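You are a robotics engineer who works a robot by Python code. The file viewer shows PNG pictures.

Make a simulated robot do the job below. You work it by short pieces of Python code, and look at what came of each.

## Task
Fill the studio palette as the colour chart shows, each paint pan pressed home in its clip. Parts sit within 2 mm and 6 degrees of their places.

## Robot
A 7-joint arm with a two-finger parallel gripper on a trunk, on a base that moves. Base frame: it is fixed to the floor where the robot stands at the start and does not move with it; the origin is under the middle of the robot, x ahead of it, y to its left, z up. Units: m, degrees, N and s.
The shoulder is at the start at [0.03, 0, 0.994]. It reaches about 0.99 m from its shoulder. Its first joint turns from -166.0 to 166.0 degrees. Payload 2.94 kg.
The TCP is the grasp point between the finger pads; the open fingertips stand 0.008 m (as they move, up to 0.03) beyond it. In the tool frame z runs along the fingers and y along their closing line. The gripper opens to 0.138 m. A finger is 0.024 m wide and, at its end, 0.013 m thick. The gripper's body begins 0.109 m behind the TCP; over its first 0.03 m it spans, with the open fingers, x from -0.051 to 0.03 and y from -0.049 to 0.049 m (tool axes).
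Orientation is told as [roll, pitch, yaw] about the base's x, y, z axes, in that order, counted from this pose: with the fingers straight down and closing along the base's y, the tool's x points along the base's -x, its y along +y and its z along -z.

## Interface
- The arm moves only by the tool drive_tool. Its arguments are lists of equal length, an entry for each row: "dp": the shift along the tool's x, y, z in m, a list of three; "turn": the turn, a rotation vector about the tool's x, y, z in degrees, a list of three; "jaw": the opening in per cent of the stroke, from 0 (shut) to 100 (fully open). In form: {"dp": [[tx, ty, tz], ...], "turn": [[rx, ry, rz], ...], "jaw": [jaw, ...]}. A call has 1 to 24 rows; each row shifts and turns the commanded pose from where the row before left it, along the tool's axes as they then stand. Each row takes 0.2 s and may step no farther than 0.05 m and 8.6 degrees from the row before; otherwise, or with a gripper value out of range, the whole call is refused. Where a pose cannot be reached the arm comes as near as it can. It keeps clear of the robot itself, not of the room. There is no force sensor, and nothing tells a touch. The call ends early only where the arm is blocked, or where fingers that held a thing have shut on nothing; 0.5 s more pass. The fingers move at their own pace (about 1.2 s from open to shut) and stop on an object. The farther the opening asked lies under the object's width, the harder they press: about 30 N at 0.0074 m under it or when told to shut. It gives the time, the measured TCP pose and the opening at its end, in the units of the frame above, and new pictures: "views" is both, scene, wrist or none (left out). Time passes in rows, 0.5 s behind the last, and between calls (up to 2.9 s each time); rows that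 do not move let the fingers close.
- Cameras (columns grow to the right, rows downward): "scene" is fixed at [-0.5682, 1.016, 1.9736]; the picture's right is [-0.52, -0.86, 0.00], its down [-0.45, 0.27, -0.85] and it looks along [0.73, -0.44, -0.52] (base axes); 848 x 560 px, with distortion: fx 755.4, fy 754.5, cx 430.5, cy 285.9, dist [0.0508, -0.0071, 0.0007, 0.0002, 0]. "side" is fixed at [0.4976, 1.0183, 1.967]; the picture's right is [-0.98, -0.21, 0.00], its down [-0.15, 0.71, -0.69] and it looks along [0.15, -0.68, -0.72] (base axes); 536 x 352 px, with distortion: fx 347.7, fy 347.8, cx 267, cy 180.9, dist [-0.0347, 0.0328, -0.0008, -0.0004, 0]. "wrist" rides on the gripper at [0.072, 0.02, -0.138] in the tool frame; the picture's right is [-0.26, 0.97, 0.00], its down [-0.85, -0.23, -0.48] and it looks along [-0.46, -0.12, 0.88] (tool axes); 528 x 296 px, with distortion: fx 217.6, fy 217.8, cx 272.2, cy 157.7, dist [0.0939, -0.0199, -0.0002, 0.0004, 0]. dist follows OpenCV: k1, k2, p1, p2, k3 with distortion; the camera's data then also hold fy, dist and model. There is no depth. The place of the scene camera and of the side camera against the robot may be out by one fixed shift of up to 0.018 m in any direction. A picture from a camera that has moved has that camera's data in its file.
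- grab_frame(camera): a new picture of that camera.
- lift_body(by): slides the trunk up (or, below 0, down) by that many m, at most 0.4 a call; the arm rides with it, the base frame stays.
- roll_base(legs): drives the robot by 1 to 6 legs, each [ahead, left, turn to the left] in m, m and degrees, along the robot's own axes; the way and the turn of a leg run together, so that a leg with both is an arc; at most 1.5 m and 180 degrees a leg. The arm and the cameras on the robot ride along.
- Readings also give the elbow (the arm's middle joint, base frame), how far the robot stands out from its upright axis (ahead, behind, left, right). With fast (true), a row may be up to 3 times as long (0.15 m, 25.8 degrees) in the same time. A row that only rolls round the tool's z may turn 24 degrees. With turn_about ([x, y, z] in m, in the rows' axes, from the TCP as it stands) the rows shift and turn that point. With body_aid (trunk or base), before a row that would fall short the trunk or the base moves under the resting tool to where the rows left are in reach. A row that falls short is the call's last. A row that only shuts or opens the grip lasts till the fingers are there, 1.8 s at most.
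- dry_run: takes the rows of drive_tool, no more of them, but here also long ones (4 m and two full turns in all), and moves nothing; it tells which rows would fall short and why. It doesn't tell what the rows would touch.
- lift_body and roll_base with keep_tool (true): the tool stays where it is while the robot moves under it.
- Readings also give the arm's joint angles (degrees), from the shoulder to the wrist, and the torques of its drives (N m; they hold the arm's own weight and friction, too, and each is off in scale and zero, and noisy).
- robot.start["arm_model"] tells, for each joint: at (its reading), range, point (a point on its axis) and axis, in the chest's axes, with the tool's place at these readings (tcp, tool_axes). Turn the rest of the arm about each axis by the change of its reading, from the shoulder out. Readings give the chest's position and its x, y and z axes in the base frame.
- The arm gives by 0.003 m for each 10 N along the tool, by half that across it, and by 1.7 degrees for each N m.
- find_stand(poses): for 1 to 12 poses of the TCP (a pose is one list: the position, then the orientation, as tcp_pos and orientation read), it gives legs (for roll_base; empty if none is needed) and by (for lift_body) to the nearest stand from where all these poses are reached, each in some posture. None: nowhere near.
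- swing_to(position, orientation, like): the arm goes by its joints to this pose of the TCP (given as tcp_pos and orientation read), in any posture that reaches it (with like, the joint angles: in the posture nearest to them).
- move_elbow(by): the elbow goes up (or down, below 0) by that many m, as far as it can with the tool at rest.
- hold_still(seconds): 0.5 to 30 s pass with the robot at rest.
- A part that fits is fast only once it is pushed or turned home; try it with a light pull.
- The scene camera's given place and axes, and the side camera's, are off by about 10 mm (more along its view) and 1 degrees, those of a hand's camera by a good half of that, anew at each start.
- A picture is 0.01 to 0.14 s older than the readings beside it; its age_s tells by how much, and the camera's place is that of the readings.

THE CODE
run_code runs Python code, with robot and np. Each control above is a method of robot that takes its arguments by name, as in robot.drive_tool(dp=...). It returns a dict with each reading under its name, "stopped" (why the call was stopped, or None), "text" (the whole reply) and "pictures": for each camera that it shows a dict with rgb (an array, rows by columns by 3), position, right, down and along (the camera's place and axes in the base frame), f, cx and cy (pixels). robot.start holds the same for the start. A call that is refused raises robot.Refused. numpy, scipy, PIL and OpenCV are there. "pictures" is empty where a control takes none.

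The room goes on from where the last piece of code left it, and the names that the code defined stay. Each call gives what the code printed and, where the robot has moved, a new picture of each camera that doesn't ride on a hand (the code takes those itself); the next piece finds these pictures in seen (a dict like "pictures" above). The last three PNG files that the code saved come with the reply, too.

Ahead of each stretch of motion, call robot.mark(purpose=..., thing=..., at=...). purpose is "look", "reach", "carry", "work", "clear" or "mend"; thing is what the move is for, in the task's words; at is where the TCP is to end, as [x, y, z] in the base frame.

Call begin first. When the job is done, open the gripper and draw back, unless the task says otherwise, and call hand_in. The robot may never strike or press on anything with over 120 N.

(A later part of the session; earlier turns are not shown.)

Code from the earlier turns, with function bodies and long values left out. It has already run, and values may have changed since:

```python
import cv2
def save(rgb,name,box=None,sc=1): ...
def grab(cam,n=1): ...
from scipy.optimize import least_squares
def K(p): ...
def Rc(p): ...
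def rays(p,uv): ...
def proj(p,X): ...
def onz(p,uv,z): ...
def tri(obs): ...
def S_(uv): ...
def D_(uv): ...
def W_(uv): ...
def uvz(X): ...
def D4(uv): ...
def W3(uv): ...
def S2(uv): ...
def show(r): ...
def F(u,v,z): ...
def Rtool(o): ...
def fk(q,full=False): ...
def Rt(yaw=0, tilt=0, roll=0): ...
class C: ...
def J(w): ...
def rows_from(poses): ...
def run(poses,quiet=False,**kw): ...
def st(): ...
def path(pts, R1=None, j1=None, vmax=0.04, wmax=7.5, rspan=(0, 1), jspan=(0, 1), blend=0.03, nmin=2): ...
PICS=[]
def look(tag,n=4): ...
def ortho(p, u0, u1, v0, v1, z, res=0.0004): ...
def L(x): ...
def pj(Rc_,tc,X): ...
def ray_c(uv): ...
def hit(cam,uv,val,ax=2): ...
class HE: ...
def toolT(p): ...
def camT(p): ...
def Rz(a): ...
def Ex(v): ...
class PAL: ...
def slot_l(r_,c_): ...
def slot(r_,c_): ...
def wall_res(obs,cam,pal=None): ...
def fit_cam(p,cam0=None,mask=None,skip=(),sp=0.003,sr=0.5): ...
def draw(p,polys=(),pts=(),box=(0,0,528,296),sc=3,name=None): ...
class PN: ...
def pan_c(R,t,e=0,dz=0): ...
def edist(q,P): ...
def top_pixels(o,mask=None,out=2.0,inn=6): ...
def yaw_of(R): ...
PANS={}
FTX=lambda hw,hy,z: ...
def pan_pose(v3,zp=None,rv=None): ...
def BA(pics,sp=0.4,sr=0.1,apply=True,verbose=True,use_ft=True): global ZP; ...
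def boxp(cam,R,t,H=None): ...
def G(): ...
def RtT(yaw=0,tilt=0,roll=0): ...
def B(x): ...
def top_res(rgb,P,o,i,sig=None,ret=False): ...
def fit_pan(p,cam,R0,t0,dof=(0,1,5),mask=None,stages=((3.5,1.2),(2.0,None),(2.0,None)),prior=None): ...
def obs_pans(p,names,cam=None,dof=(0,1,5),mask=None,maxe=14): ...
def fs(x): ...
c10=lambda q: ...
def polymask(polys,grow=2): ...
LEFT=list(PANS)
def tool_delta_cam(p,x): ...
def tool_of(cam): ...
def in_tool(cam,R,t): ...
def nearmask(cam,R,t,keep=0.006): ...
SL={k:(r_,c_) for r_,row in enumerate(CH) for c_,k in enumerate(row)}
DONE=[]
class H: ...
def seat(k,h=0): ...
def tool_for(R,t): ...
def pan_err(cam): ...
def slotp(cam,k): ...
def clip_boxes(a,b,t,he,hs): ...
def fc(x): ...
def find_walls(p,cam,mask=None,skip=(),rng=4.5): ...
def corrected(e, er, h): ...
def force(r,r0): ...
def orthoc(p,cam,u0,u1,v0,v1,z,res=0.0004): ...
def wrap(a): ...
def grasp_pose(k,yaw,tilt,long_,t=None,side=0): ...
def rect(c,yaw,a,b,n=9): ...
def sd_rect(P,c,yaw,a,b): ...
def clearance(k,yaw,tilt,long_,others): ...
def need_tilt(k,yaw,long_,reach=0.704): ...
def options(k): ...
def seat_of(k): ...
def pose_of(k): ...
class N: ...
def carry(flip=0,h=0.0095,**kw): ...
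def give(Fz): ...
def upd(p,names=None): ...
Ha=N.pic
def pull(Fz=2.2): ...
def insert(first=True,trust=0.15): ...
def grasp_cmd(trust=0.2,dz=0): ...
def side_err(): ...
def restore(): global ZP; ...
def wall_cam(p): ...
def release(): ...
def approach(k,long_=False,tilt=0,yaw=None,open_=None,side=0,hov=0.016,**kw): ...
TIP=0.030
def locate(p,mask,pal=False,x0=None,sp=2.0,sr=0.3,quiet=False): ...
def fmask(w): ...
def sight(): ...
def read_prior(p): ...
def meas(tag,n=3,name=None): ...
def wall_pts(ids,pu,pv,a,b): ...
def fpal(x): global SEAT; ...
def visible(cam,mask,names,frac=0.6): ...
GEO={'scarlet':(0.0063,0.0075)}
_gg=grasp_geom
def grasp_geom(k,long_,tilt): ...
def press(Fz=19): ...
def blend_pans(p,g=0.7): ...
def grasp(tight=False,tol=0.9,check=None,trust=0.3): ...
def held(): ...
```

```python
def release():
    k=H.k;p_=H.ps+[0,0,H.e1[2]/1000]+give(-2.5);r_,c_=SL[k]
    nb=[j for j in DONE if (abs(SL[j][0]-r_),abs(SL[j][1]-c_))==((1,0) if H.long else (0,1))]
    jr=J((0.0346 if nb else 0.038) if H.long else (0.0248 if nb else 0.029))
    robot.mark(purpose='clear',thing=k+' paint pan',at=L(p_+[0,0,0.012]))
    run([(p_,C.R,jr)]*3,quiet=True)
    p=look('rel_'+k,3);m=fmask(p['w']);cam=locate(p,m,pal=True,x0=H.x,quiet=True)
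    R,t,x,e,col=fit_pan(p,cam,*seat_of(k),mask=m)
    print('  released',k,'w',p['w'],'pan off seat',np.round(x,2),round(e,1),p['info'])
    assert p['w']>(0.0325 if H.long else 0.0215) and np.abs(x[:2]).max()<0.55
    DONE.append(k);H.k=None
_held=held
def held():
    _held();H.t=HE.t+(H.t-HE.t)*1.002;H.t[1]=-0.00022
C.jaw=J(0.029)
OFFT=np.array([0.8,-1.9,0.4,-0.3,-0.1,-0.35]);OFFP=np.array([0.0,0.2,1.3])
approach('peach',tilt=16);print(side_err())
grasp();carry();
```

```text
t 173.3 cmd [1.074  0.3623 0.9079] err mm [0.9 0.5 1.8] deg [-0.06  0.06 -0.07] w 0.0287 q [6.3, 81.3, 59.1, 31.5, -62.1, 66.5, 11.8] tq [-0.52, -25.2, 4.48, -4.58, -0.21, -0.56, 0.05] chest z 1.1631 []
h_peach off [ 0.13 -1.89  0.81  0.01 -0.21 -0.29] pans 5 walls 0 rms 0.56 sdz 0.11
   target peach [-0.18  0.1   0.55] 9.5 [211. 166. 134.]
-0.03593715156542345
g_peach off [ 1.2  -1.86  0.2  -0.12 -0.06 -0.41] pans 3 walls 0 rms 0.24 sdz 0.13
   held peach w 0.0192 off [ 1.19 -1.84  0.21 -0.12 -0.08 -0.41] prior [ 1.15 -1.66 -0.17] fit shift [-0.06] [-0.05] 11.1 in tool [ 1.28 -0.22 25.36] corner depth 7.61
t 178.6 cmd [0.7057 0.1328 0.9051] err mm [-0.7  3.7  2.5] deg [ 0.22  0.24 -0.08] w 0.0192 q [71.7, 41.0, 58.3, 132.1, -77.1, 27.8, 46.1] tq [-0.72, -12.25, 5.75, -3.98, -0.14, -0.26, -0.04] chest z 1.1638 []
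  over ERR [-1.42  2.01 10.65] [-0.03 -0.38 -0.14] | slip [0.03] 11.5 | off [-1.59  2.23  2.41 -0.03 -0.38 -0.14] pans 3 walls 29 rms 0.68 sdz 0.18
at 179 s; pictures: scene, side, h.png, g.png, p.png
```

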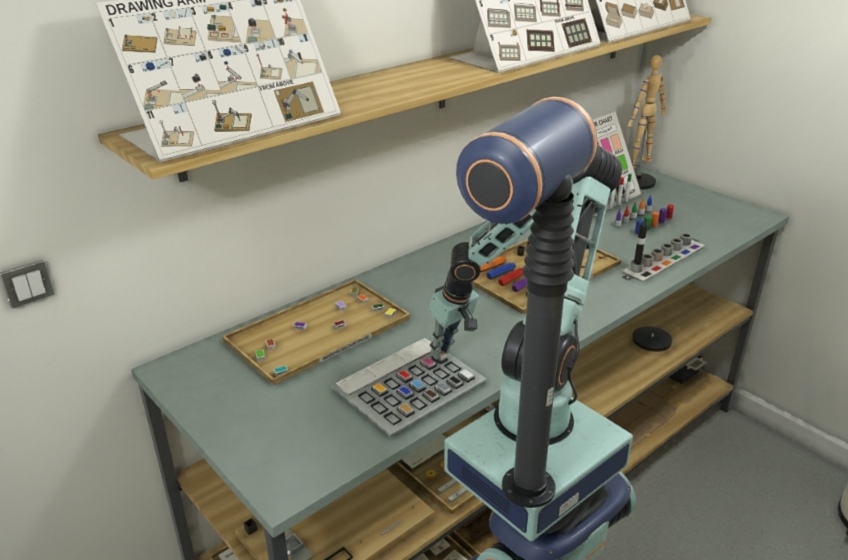

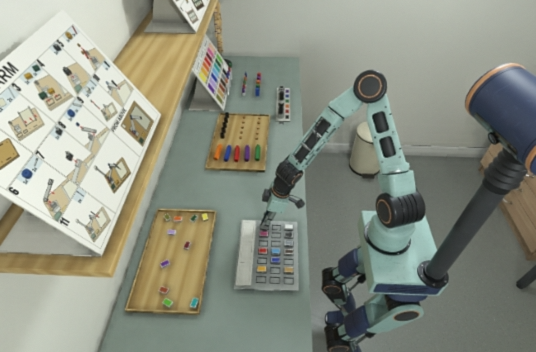

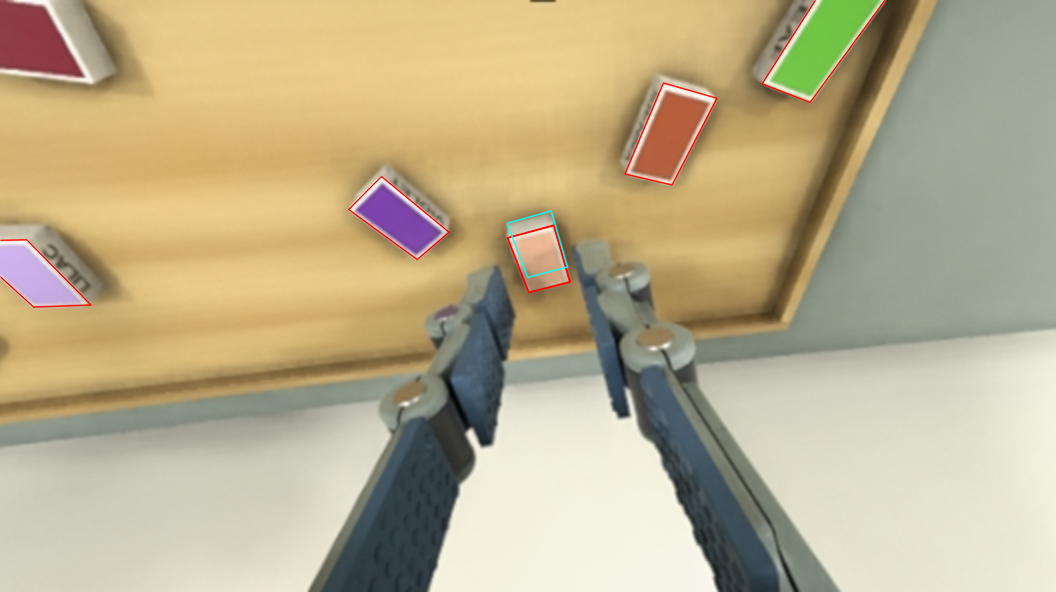

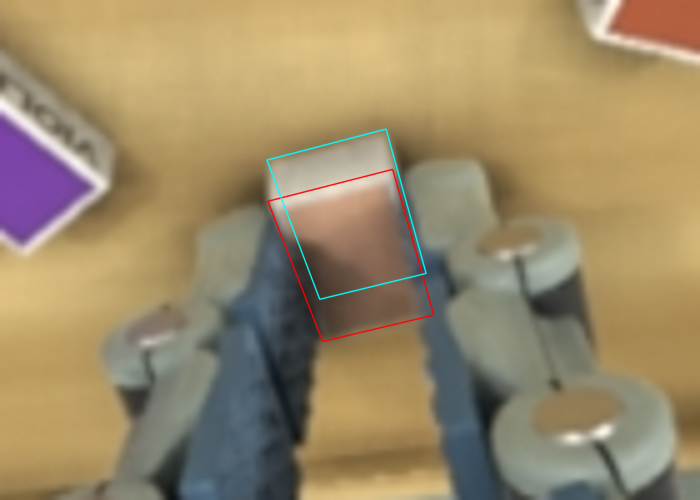

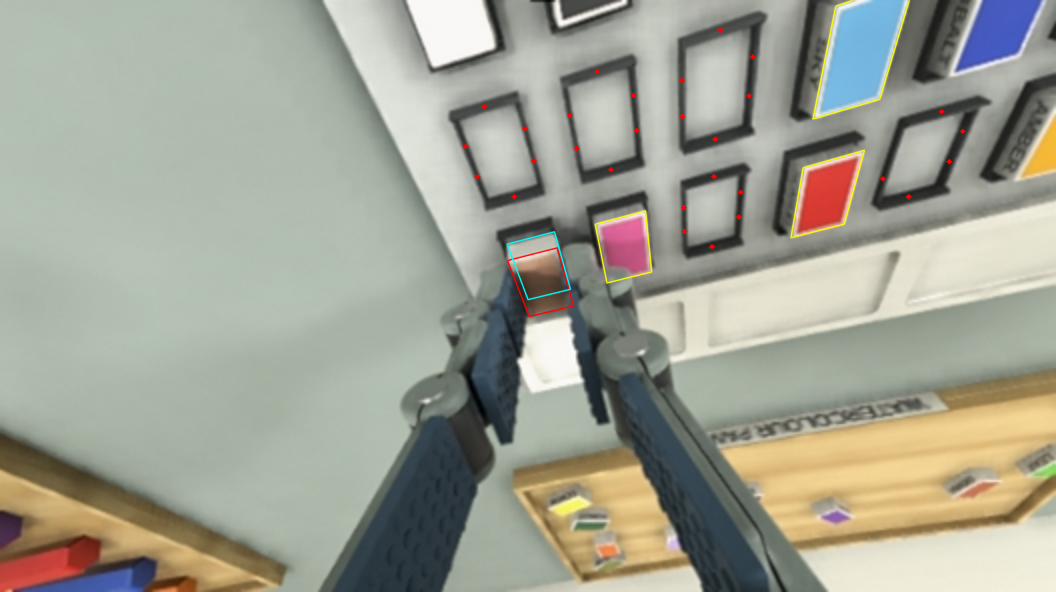

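```python
insert(trust=0.4);pull();release()
approach('violet',tilt=12);print(side_err())
grasp();carry();
```

```text
mouth ERR [0.54 0.5  7.38] [-0.03 -0.48 -0.21] | slip [-0.05] 11.7 | off [-0.3   1.55  2.28 -0.1  -0.7  -0.3 ] pans 3 walls 29 rms 0.74 sdz 0.17
  mouth ERR [-0.27 -0.67  2.69] [-0.05 -0.54 -0.17] | slip [-0.14] 11.6 | off [-0.79  0.77  1.65 -0.13 -0.87 -0.31] pans 3 walls 29 rms 0.71 sdz 0.16
  mouth ERR [ 0.13 -0.49  2.51] [-0.02 -0.04 -0.19] | slip [-0.12] 11.6 | off [-0.43  0.44  1.2  -0.12 -0.51 -0.37] pans 3 walls 29 rms 0.76 sdz 0.17
  press ERR [-0.03  0.07 -0.11] [-0.11 -0.2  -0.14] | slip [-0.01] 11.6 | off [-1.33  0.74  6.57 -0.2  -0.67 -0.32] pans 3 walls 29 rms 0.78 sdz 0.16
    press force [-4.6 -1.3 14.4] off the line of sight [-0.12  0.09]
  pull ERR [-0.02  0.04 -0.08] [-0.   -0.11 -0.17] | slip [-0.02] 11.7 | off [-0.41  0.45  0.85 -0.09 -0.57 -0.35] pans 3 walls 29 rms 0.78 sdz 0.16
    pull force [-2.2  1.7 -1.5] moved [ 0.01 -0.03  0.03] held back -0.35
  released peach w 0.0246 pan off seat [-0.14 -0.07 -1.01] 10.3 off [-0.02  0.31  1.27 -0.08 -0.61 -0.36] pans 3 walls 29 rms 0.77 sdz 0.16
t 187.0 cmd [1.051  0.3099 0.9076] err mm [1.7 0.5 1.4] deg [ 0.19  0.19 -0.51] w 0.0288 q [12.1, 82.6, 64.2, 29.7, -59.3, 73.0, -21.3] tq [-0.36, -24.69, 4.72, -4.32, -0.03, -0.38, -0.02] chest z 1.1644 []
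h_violet off [ 1.17 -0.57  0.69  0.26 -0.17 -0.63] pans 4 walls 0 rms 0.30 sdz 0.07
   target violet [-0.03  0.03 -0.23] 6.4 [ 95.  58. 126.]
0.8710751870688463
g_violet off [ 0.48 -1.15  0.63 -0.03 -0.24 -0.47] pans 3 walls 0 rms 0.41 sdz 0.07
   held violet w 0.0192 off [ 0.5  -1.17  0.6  -0.03 -0.16 -0.46] prior [ 0.87 -1.07  0.78] fit shift [0.41] [0.37] 9.6 in tool [ 0.2  -0.22 25.38] corner depth 7.2
t 192.1 cmd [0.659  0.3555 0.905 ] err mm [1.4 2.7 1.8] deg [-0.07 -0.03 -0.15] w 0.0192 q [33.8, 34.9, 57.5, 138.9, -79.3, 32.8, 88.8] tq [-0.95, -10.35, 4.05, -3.66, -0.3, -0.13, 0.06] chest z 1.1645 []
  over ERR [ 0.17  1.95 10.05] [ 0.06 -0.38 -0.1 ] | slip [0.12] 10.0 | off [ 0.    2.14  1.81  0.06 -0.38 -0.1 ] pans 8 walls 41 rms 0.67 sdz 0.16
at 192 s; pictures: scene, side, h.png, g.png, p.png
```

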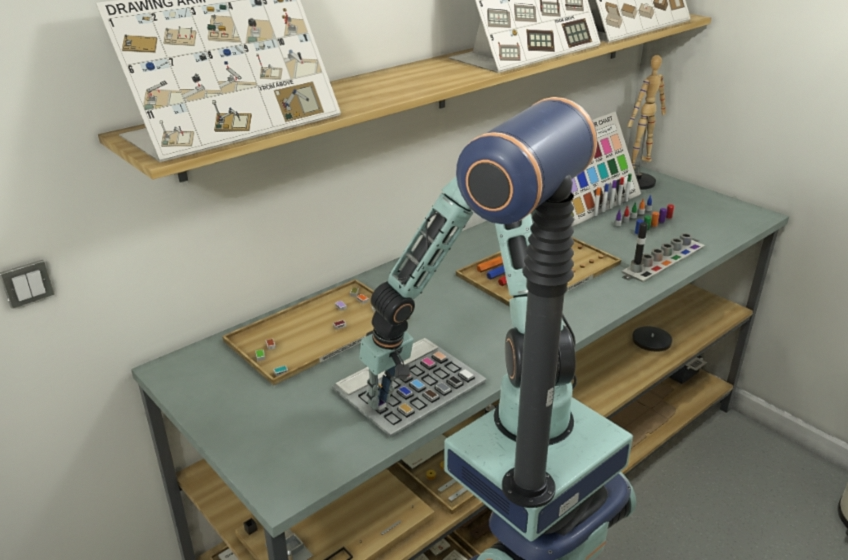

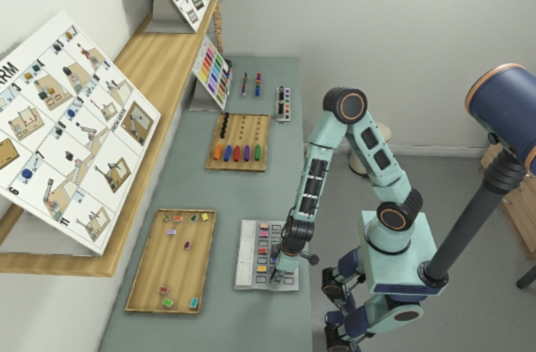

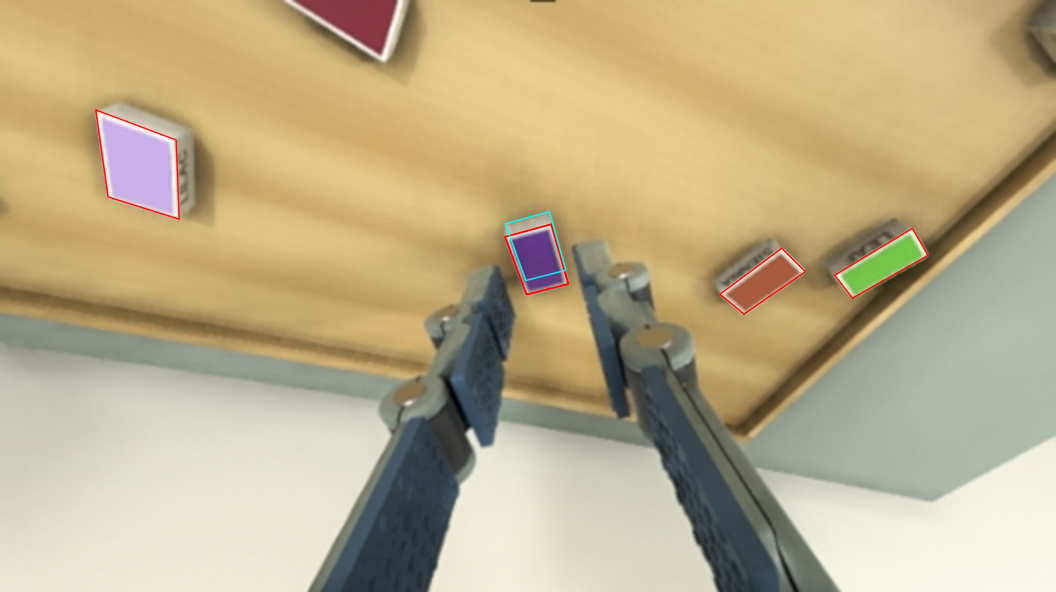

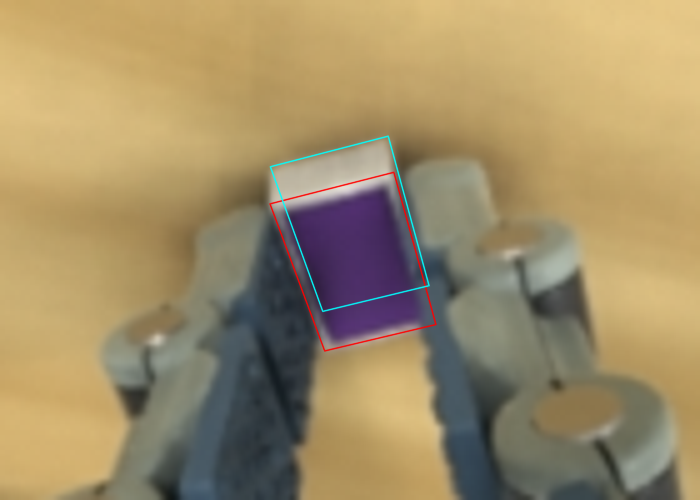

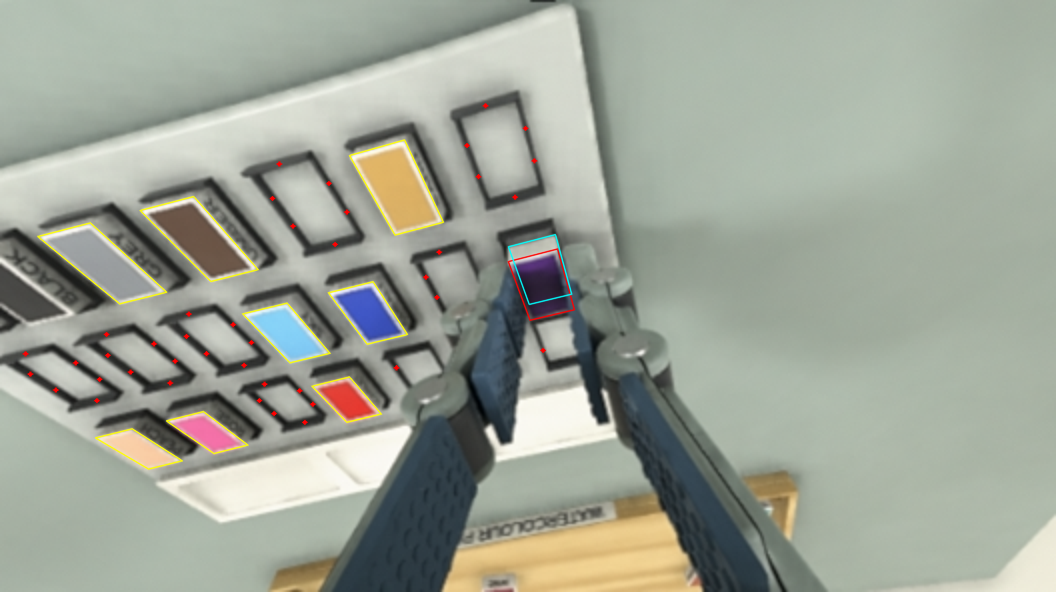

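```python
def give(Fz):
    z=C.R[:,2];Cm=0.00015*np.eye(3)+0.00015*np.outer(z,z);return Cm@np.array([0,0,Fz])*[.6,.6,1]
OFFP=np.array([-0.2,0.6,1.4])
insert(trust=0.3);pull();release()
approach('lilac',tilt=12.5);print(side_err())
grasp();carry();
```

```text
mouth ERR [1.02 0.66 3.86] [ 0.09 -0.34 -0.05] | slip [0.03] 11.3 | off [ 0.73  1.68  2.05  0.04 -0.52 -0.12] pans 8 walls 39 rms 0.62 sdz 0.15
  mouth ERR [ 0.26 -0.07  2.71] [ 0.11 -0.4  -0.11] | slip [-0.05] 9.1 | off [ 0.68  1.43  1.75  0.09 -0.67 -0.18] pans 8 walls 39 rms 0.67 sdz 0.15
  press ERR [ 0.26  0.25 -0.41] [ 0.06 -0.47 -0.04] | slip [-0.01] 9.8 | off [ 0.43  1.73  6.91  0.03 -0.74 -0.12] pans 8 walls 36 rms 0.55 sdz 0.14
    press force [-3.9 -0.2 18.8] off the line of sight [-0.04  0.31]
  pull ERR [ 0.3   0.22 -0.42] [ 0.09 -0.38 -0.13] | slip [0.] 9.8 | off [ 0.78  1.47  1.36  0.06 -0.65 -0.2 ] pans 8 walls 35 rms 0.59 sdz 0.14
    pull force [-0.   0.2 -1.8] moved [ 0.04 -0.04 -0.01] held back -0.39
  released violet w 0.0294 pan off seat [0.06 0.27 0.07] 10.4 off [ 0.86  1.5   1.41  0.22 -0.44 -0.2 ] pans 8 walls 39 rms 0.58 sdz 0.14
t 199.6 cmd [1.0582 0.1773 0.9077] err mm [1.3 0.3 0.9] deg [-0.26  0.1  -0.32] w 0.0294 q [19.5, 79.8, 54.6, 32.3, -57.3, 69.0, 13.0] tq [-0.19, -25.2, 4.53, -4.95, -0.21, -0.41, 0.06] chest z 1.1632 []
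h_lilac off [-0.26 -2.32 -0.61 -0.28 -0.   -0.44] pans 3 walls 0 rms 0.28 sdz 0.20
   target lilac [ 0.01 -0.01  0.27] 8.6 [142. 124. 162.]
-0.7565482975046552
g_lilac off [ 0.21 -1.86 -1.4  -0.26 -0.06 -0.64] pans 2 walls 0 rms 0.46 sdz 0.28
   held lilac w 0.0192 off [ 0.13 -1.73 -1.11 -0.2  -0.09 -0.62] prior [ 0.14 -0.79 -0.36] fit shift [-0.19] [-0.1] 9.0 in tool [ 0.11 -0.22 24.14] corner depth 8.51
Traceback (most recent call last):
  File "code79", line 7, in <module>
    grasp();carry();
    ~~~~~^^
  File "code75", line 23, in grasp
    held()
    ~~~~^^
  File "code77", line 15, in held
    _held();H.t=HE.t+(H.t-HE.t)*1.002;H.t[1]=-0.00022
    ~~~~~^^
  File "code75", line 48, in held
    assert abs(w-(0.0302 if N.long else 0.0193))<0.0015 and np.abs(x).max()<0.8 and H.depth<(4.6 if N.long else 8.4)
           ^^^^^^^^^^^^^^^^^^^^^^^^^^^^^^^^^^^^^^^^^^^^^^^^^^^^^^^^^^^^^^^^^^^^^^^^^^^^^^^^^^^^^^^^^^^^^^^^^^^^^^^^^
AssertionError
at 201 s; pictures: scene, side, p.png, h.png, g.png
```

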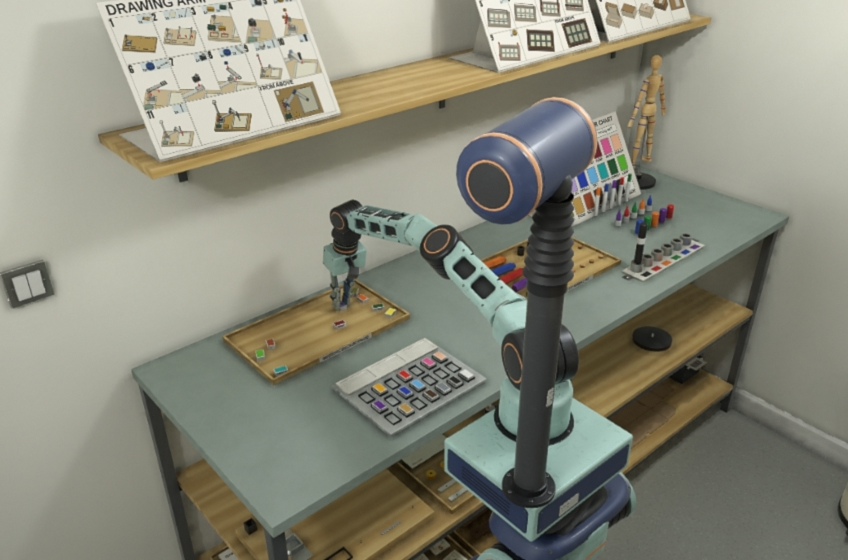

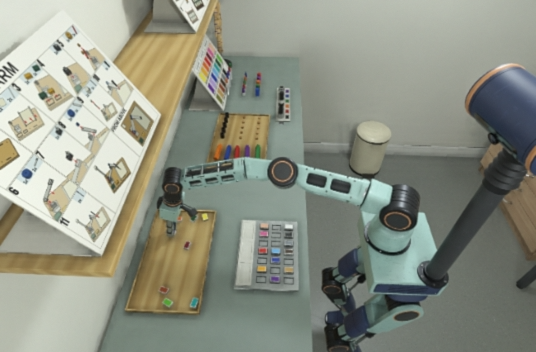

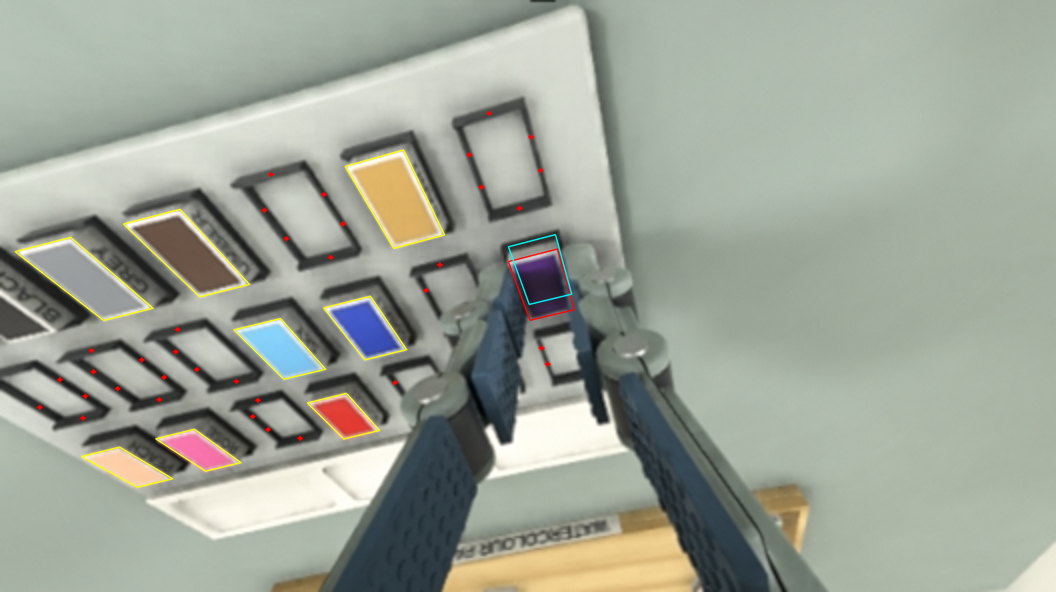

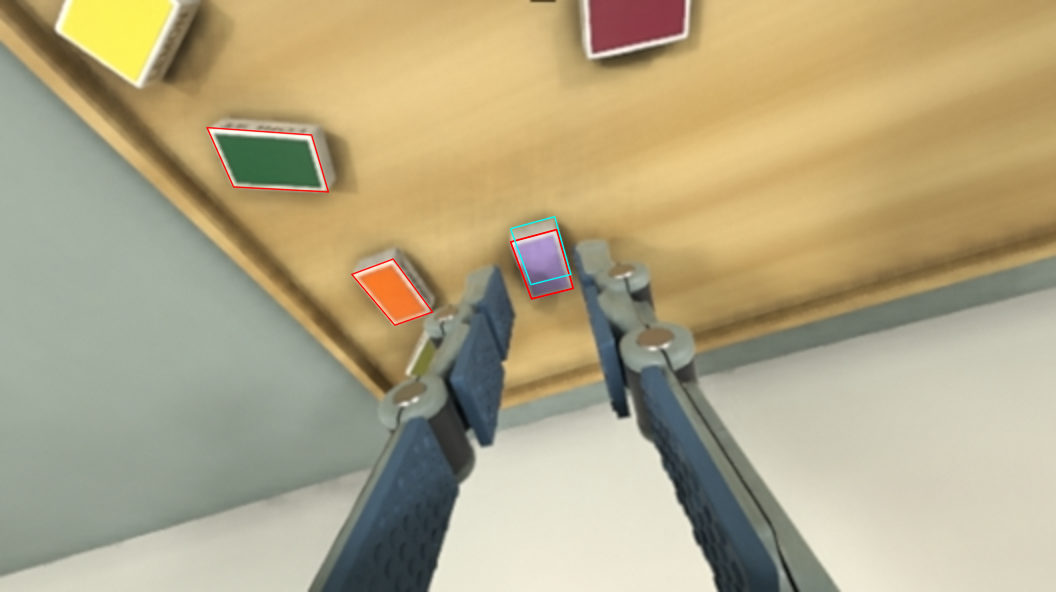

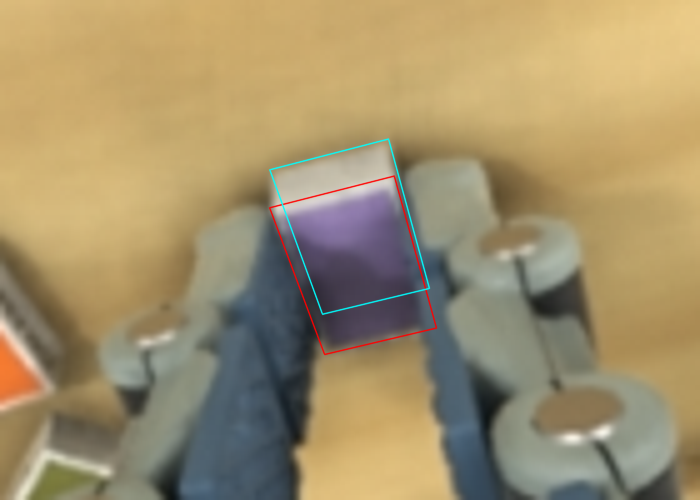

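```python
H.t=HE.t+(H.t-HE.t)*1.002;H.t[1]=-0.00022
def _gg(k,long_,tilt):
    depth=0.0036 if long_ else 0.0063
    if tilt>0.5: depth=min(0.0040 if long_ else 0.0067,depth+0.012*np.sin(np.radians(tilt)))
    span=min(0.024*np.cos(np.radians(tilt)),depth/np.tan(np.radians(max(tilt,.01))))
    back=span/2 if tilt<=0.5 else min(span/2,span/2-depth*np.tan(np.radians(tilt))/2)-(0.001 if tilt>5 else 0)
    return depth,back
carry();insert(trust=0.3);pull();release()
```

```text
t 204.7 cmd [0.6593 0.3179 0.9037] err mm [-1.7  1.6  2.1] deg [ 0.03  0.09 -0.23] w 0.0192 q [39.8, 33.1, 56.1, 141.1, -81.2, 29.2, 85.0] tq [-1.06, -10.31, 3.64, -3.96, -0.16, 0.03, -0.02] chest z 1.1638 []
  over ERR [-1.1   1.46  9.12] [ 0.03 -0.27 -0.28] | slip [0.35] 11.1 | off [-1.41  2.07  1.    0.03 -0.27 -0.28] pans 9 walls 37 rms 0.64 sdz 0.09
  mouth ERR [0.2  0.26 4.25] [ 0.1  -0.25 -0.11] | slip [-0.18] 12.3 | off [-0.47  1.27  2.21  0.04 -0.4  -0.23] pans 8 walls 37 rms 0.69 sdz 0.10
  mouth ERR [-0.07  0.11  1.8 ] [ 0.04 -0.09 -0.25] | slip [-0.35] 10.6 | off [-0.54  1.34  0.71  0.01 -0.3  -0.4 ] pans 8 walls 37 rms 0.61 sdz 0.09
  press ERR [-0.43  0.1   0.26] [ 0.16 -0.26 -0.2 ] | slip [-0.2] 11.4 | off [-1.37  1.34  6.53  0.13 -0.47 -0.34] pans 8 walls 37 rms 0.64 sdz 0.10
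    press force [-1.5 -0.1 17. ] off the line of sight [-0.24  0.06]
  pull ERR [-0.4   0.06  0.27] [ 0.25 -0.11 -0.24] | slip [-0.19] 10.6 | off [-0.58  1.23  0.34  0.22 -0.33 -0.39] pans 8 walls 37 rms 0.63 sdz 0.09
    pull force [ 0.6  2.1 -1.4] moved [ 0.03 -0.04  0.  ] held back -0.38
  released lilac w 0.0251 pan off seat [-0.02 -0.17 -0.82] 10.8 off [ 0.34  0.54  0.59  0.36 -0.36 -0.38] pans 9 walls 35 rms 0.64 sdz 0.09
at 209 s; pictures: scene, side, p.png
```

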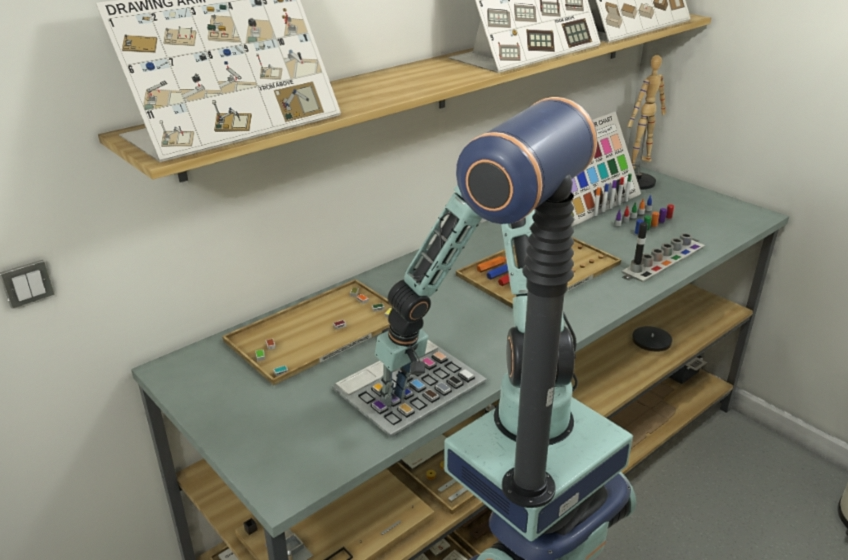

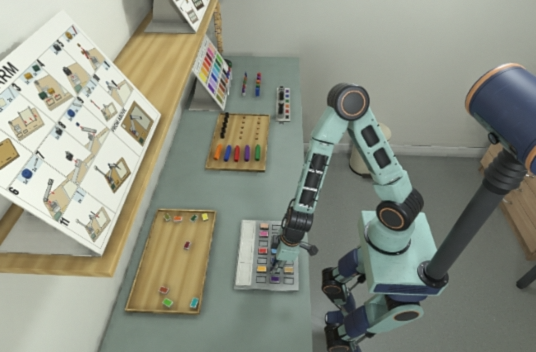

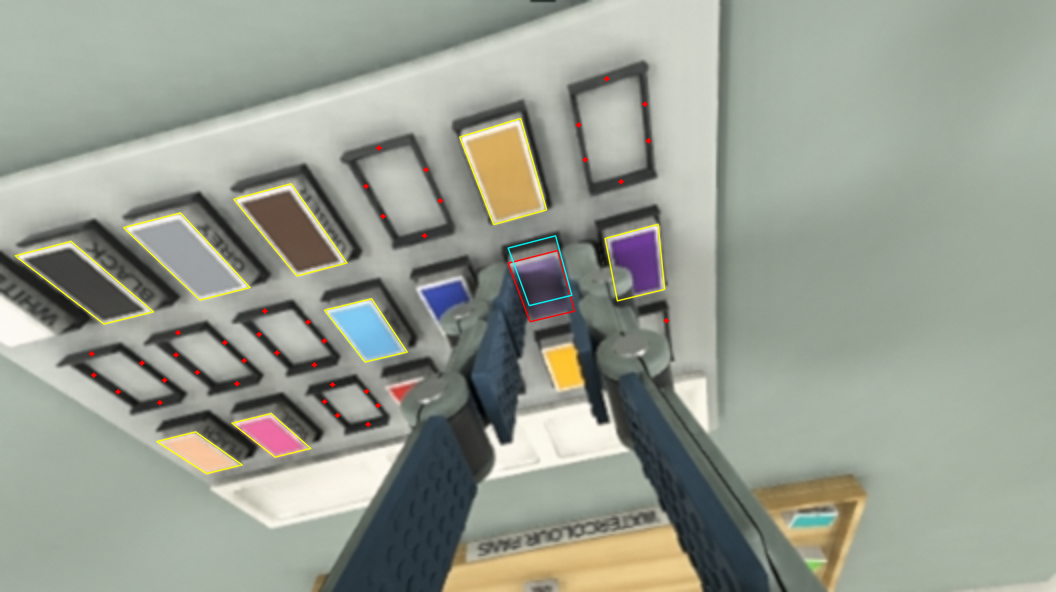

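```python
def release():
    k=H.k;p_=H.ps+[0,0,H.e1[2]/1000]+give(-2.5);r_,c_=SL[k]
    nb=[j for j in DONE if (abs(SL[j][0]-r_),abs(SL[j][1]-c_))==((1,0) if H.long else (0,1))]
    jr=J((0.0345 if nb else 0.038) if H.long else (0.0243 if nb else 0.029))
    robot.mark(purpose='clear',thing=k+' paint pan',at=L(p_+[0,0,0.012]))
    run([(p_,C.R,jr)]*3,quiet=True)
    p=look('rel_'+k,3);m=fmask(p['w']);cam=locate(p,m,pal=True,x0=H.x,quiet=True)
    R,t,x,e,col=fit_pan(p,cam,*seat_of(k),mask=m)
    print('  released',k,'w',p['w'],'pan off seat',np.round(x,2),round(e,1),p['info'])
    assert p['w']>(0.0325 if H.long else 0.0215) and np.abs(x[:2]).max()<0.55
    DONE.append(k);H.k=None;audit(p)
def audit(p):
    print('  others:',' '.join('%s(%.1f,%.1f)'%(k,*((hit(p['cam'],q,seat_of(k)[1][2]).mean(0)-seat_of(k)[1])[:2]*1000)) for k,q in p['sobs'].items()))
audit(PICS[-1])
OFFT=np.array([0.6,-1.7,0.2,-0.2,-0.1,-0.45]);OFFP=np.array([-0.3,0.6,1.6])
print(options('sienna'),options('leaf'))
GEO['sienna']=(0.0037,0.004)
approach('sienna',long_=True,tilt=18.5);print(side_err())
```

```text
others: umber(0.0,-0.0) amber(0.0,0.2) grey(-0.0,0.0) black(0.0,0.0) sky(-0.0,-0.1) ochre(-0.0,0.1) rose(-0.1,0.0) peach(-0.1,0.2) violet(0.0,-0.0)
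[('short', -20, 10.0, [('leaf', 10.3), ('leaf', 33.0)]), ('long', 70, 18.5, [('leaf', 8.2), ('leaf', 38.0)])] [('short', -24, 8.0, [('left', -0.9), ('sienna', 9.3)]), ('long', 66, 10.0, [('left', 0.1), ('sienna', 9.9)])]
t 212.2 cmd [1.0342 0.4094 0.9117] err mm [2.6 0.3 1.1] deg [ 0.22  0.01 -0.03] w 0.0386 q [8.4, 84.9, 71.4, 29.1, -56.5, 74.0, -53.2] tq [-0.17, -25.0, 5.07, -2.56, 0.3, -0.44, 0.06] chest z 1.1647 []
h_sienna off [ 1.07 -1.19 -0.79 -0.21 -0.17 -0.5 ] pans 2 walls 0 rms 0.32 sdz 0.26
   target sienna [ 0.02  0.02 -0.38] 7.8 [132.  75.  53.]
-0.46465328547266666
at 212 s; pictures: scene, side, h.png
```

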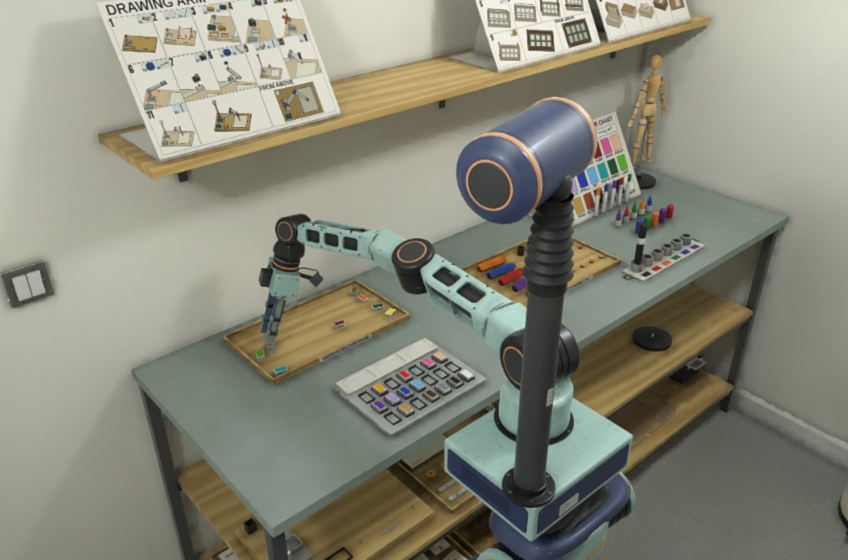

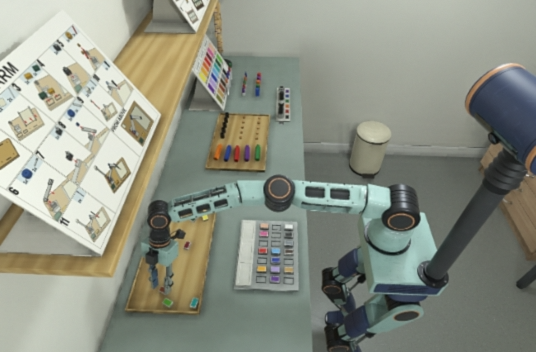

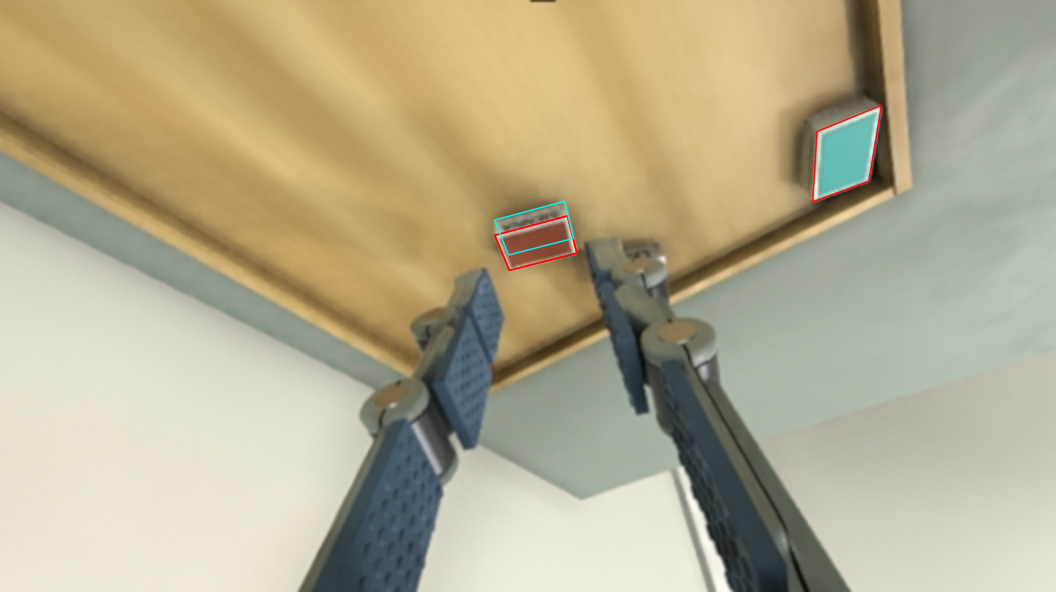

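```python
print(read_prior(N.pic))
grasp();carry(flip=180);
```

```text
[ 1.5615 -1.5578  0.2886]
d_sienna off [ 1.23 -1.59  0.18 -0.22 -0.13 -0.47] pans 2 walls 0 rms 0.28 sdz 0.18
   depth 3.12
g_sienna off [ 1.34 -1.93  0.05 -0.22 -0.14 -0.49] pans 1 walls 0 rms 0.04 sdz 0.30
   held sienna w 0.0302 off [ 1.34 -1.92  0.05 -0.22 -0.14 -0.49] prior [ 1.18 -1.97  0.05] fit shift [0.01] [0.] 8.3 in tool [ 6.95 -0.22 28.46] corner depth 3.26
t 217.7 cmd [0.6173 0.2779 0.909 ] err mm [0.3 1.5 2.8] deg [-0.06 -0.02 -0.16] w 0.0302 q [78.1, 66.3, 80.4, 137.5, -66.9, 51.9, -41.3] tq [-1.02, -11.34, 8.03, -1.55, 0.19, -0.41, 0.05] chest z 1.1643 []
  over ERR [-0.58 -0.45  9.83] [ 0.14  0.02 -0.18] | slip [-0.03] 9.0 | off [-0.88  0.08  1.92  0.14  0.02 -0.18] pans 7 walls 15 rms 0.71 sdz 0.15
at 218 s; pictures: scene, side, g.png, p.png
```

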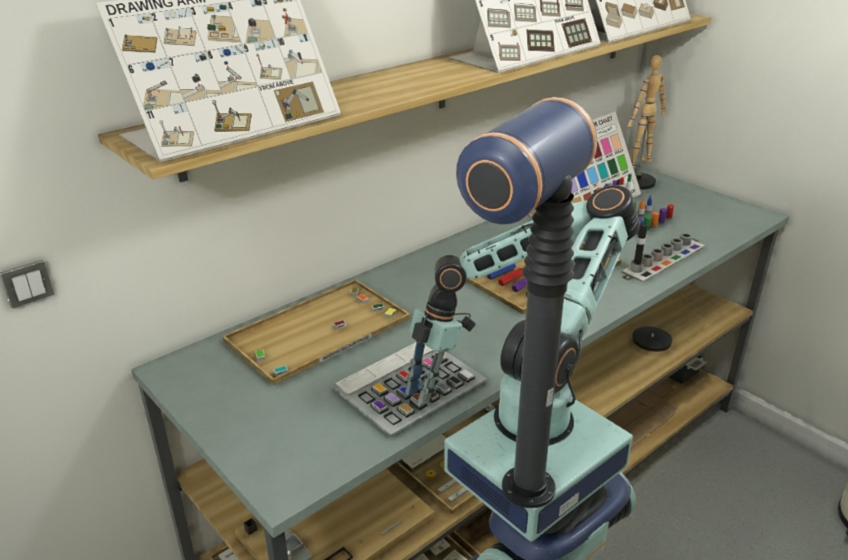

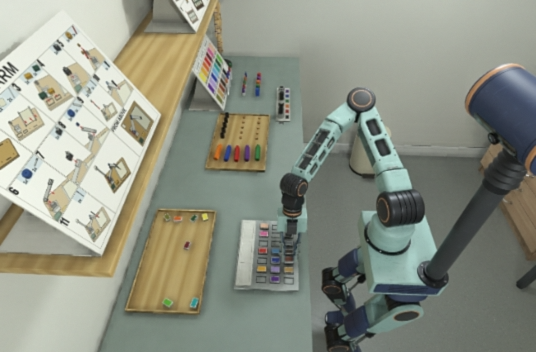

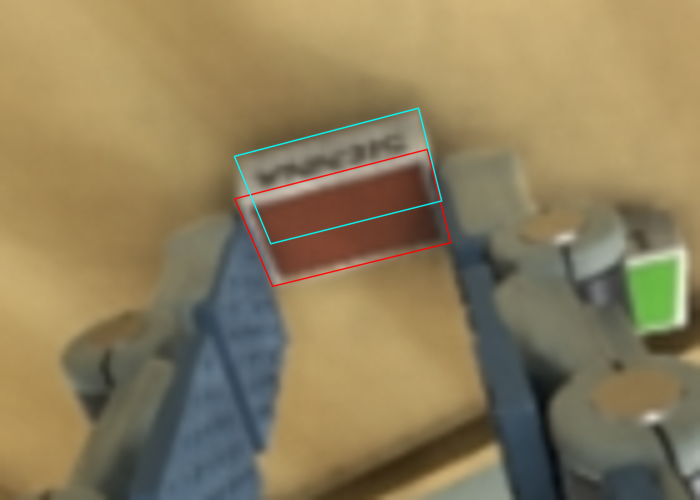

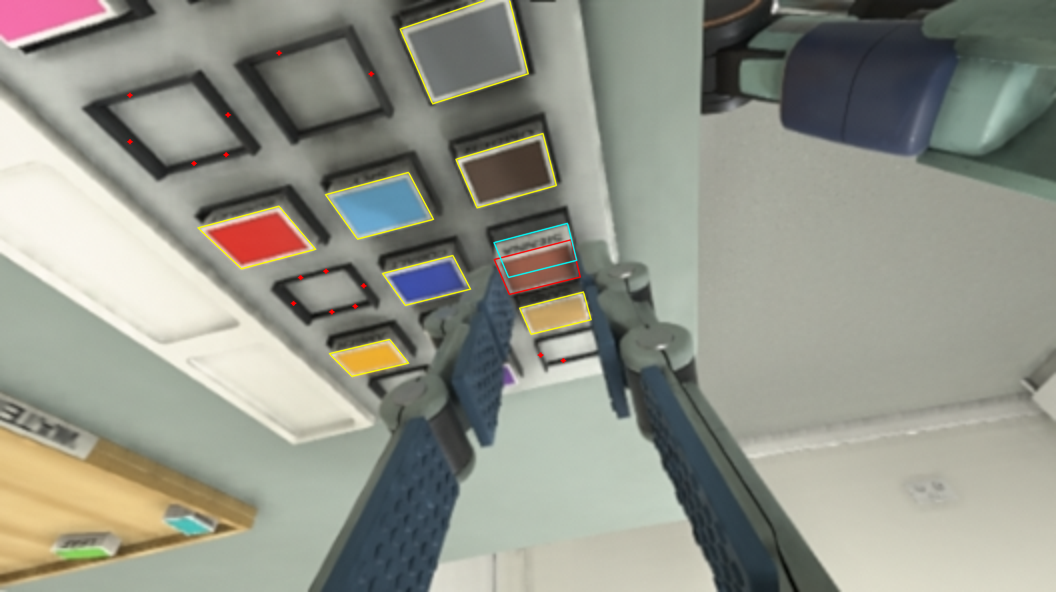

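```python
insert(trust=0.4);pull();release()
Hp=[p for p in PICS if p['tag']=='h_peach'][-1];Hs=[p for p in PICS if p['tag']=='h_sky'][-1];Gs=[p for p in PICS if p['tag']=='g_sky'][-1]
def orthodraw(p,z):
    im=orthoc(p,p['cam'],0.90,1.05,0.41,0.49,z,0.00015).astype(np.uint8).copy()
    for k in['leaf','teal']:
        c=pan_c(*pan_pose(PANS[k]));q=np.c_[(0.49-c[:,1]),(1.05-c[:,0])]/0.00015;cv2.polylines(im,[np.round(q).astype(np.int32)],True,(255,0,0),1)
    return im
save(np.hstack([orthodraw(p,0.8694) for p in [Ha,Gs,Hp]]),'a.png');print(PANS['leaf'],PANS['teal'])
```

```text
mouth ERR [ 0.29 -0.23  2.62] [ 0.09  0.08 -0.14] | slip [-0.04] 8.6 | off [-0.2   0.11  1.04  0.08  0.02 -0.24] pans 7 walls 19 rms 0.81 sdz 0.13
  press ERR [ 0.1  -0.56  0.62] [ 0.08 -0.01 -0.15] | slip [-0.04] 8.7 | off [-0.3  -0.86  7.08  0.08 -0.06 -0.25] pans 7 walls 20 rms 0.74 sdz 0.13
    press force [-2.1 -3.7 17.2] off the line of sight [ 0.18 -0.05]
  pull ERR [ 0.08 -0.59  0.65] [ 0.09 -0.01 -0.16] | slip [-0.08] 7.6 | off [-0.28  0.03  0.71  0.08 -0.06 -0.26] pans 7 walls 20 rms 0.81 sdz 0.13
    pull force [ 1.5  0.4 -6. ] moved [-0.02 -0.03  0.03] held back -0.34
  released sienna w 0.0348 pan off seat [-0.05 -0.01  0.45] 8.0 off [-0.16 -0.04  1.88  0.02 -0.09 -0.26] pans 6 walls 19 rms 0.78 sdz 0.12
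  others: umber(-0.0,-0.0) amber(0.0,-0.1) grey(-0.0,0.0) sky(0.1,0.0) ochre(-0.0,-0.0) scarlet(0.0,0.0)
[  1.0125   0.4526 -23.8706] [ 0.9254  0.4488 77.7533]
at 222 s; pictures: scene, side, p.png, a.png
```

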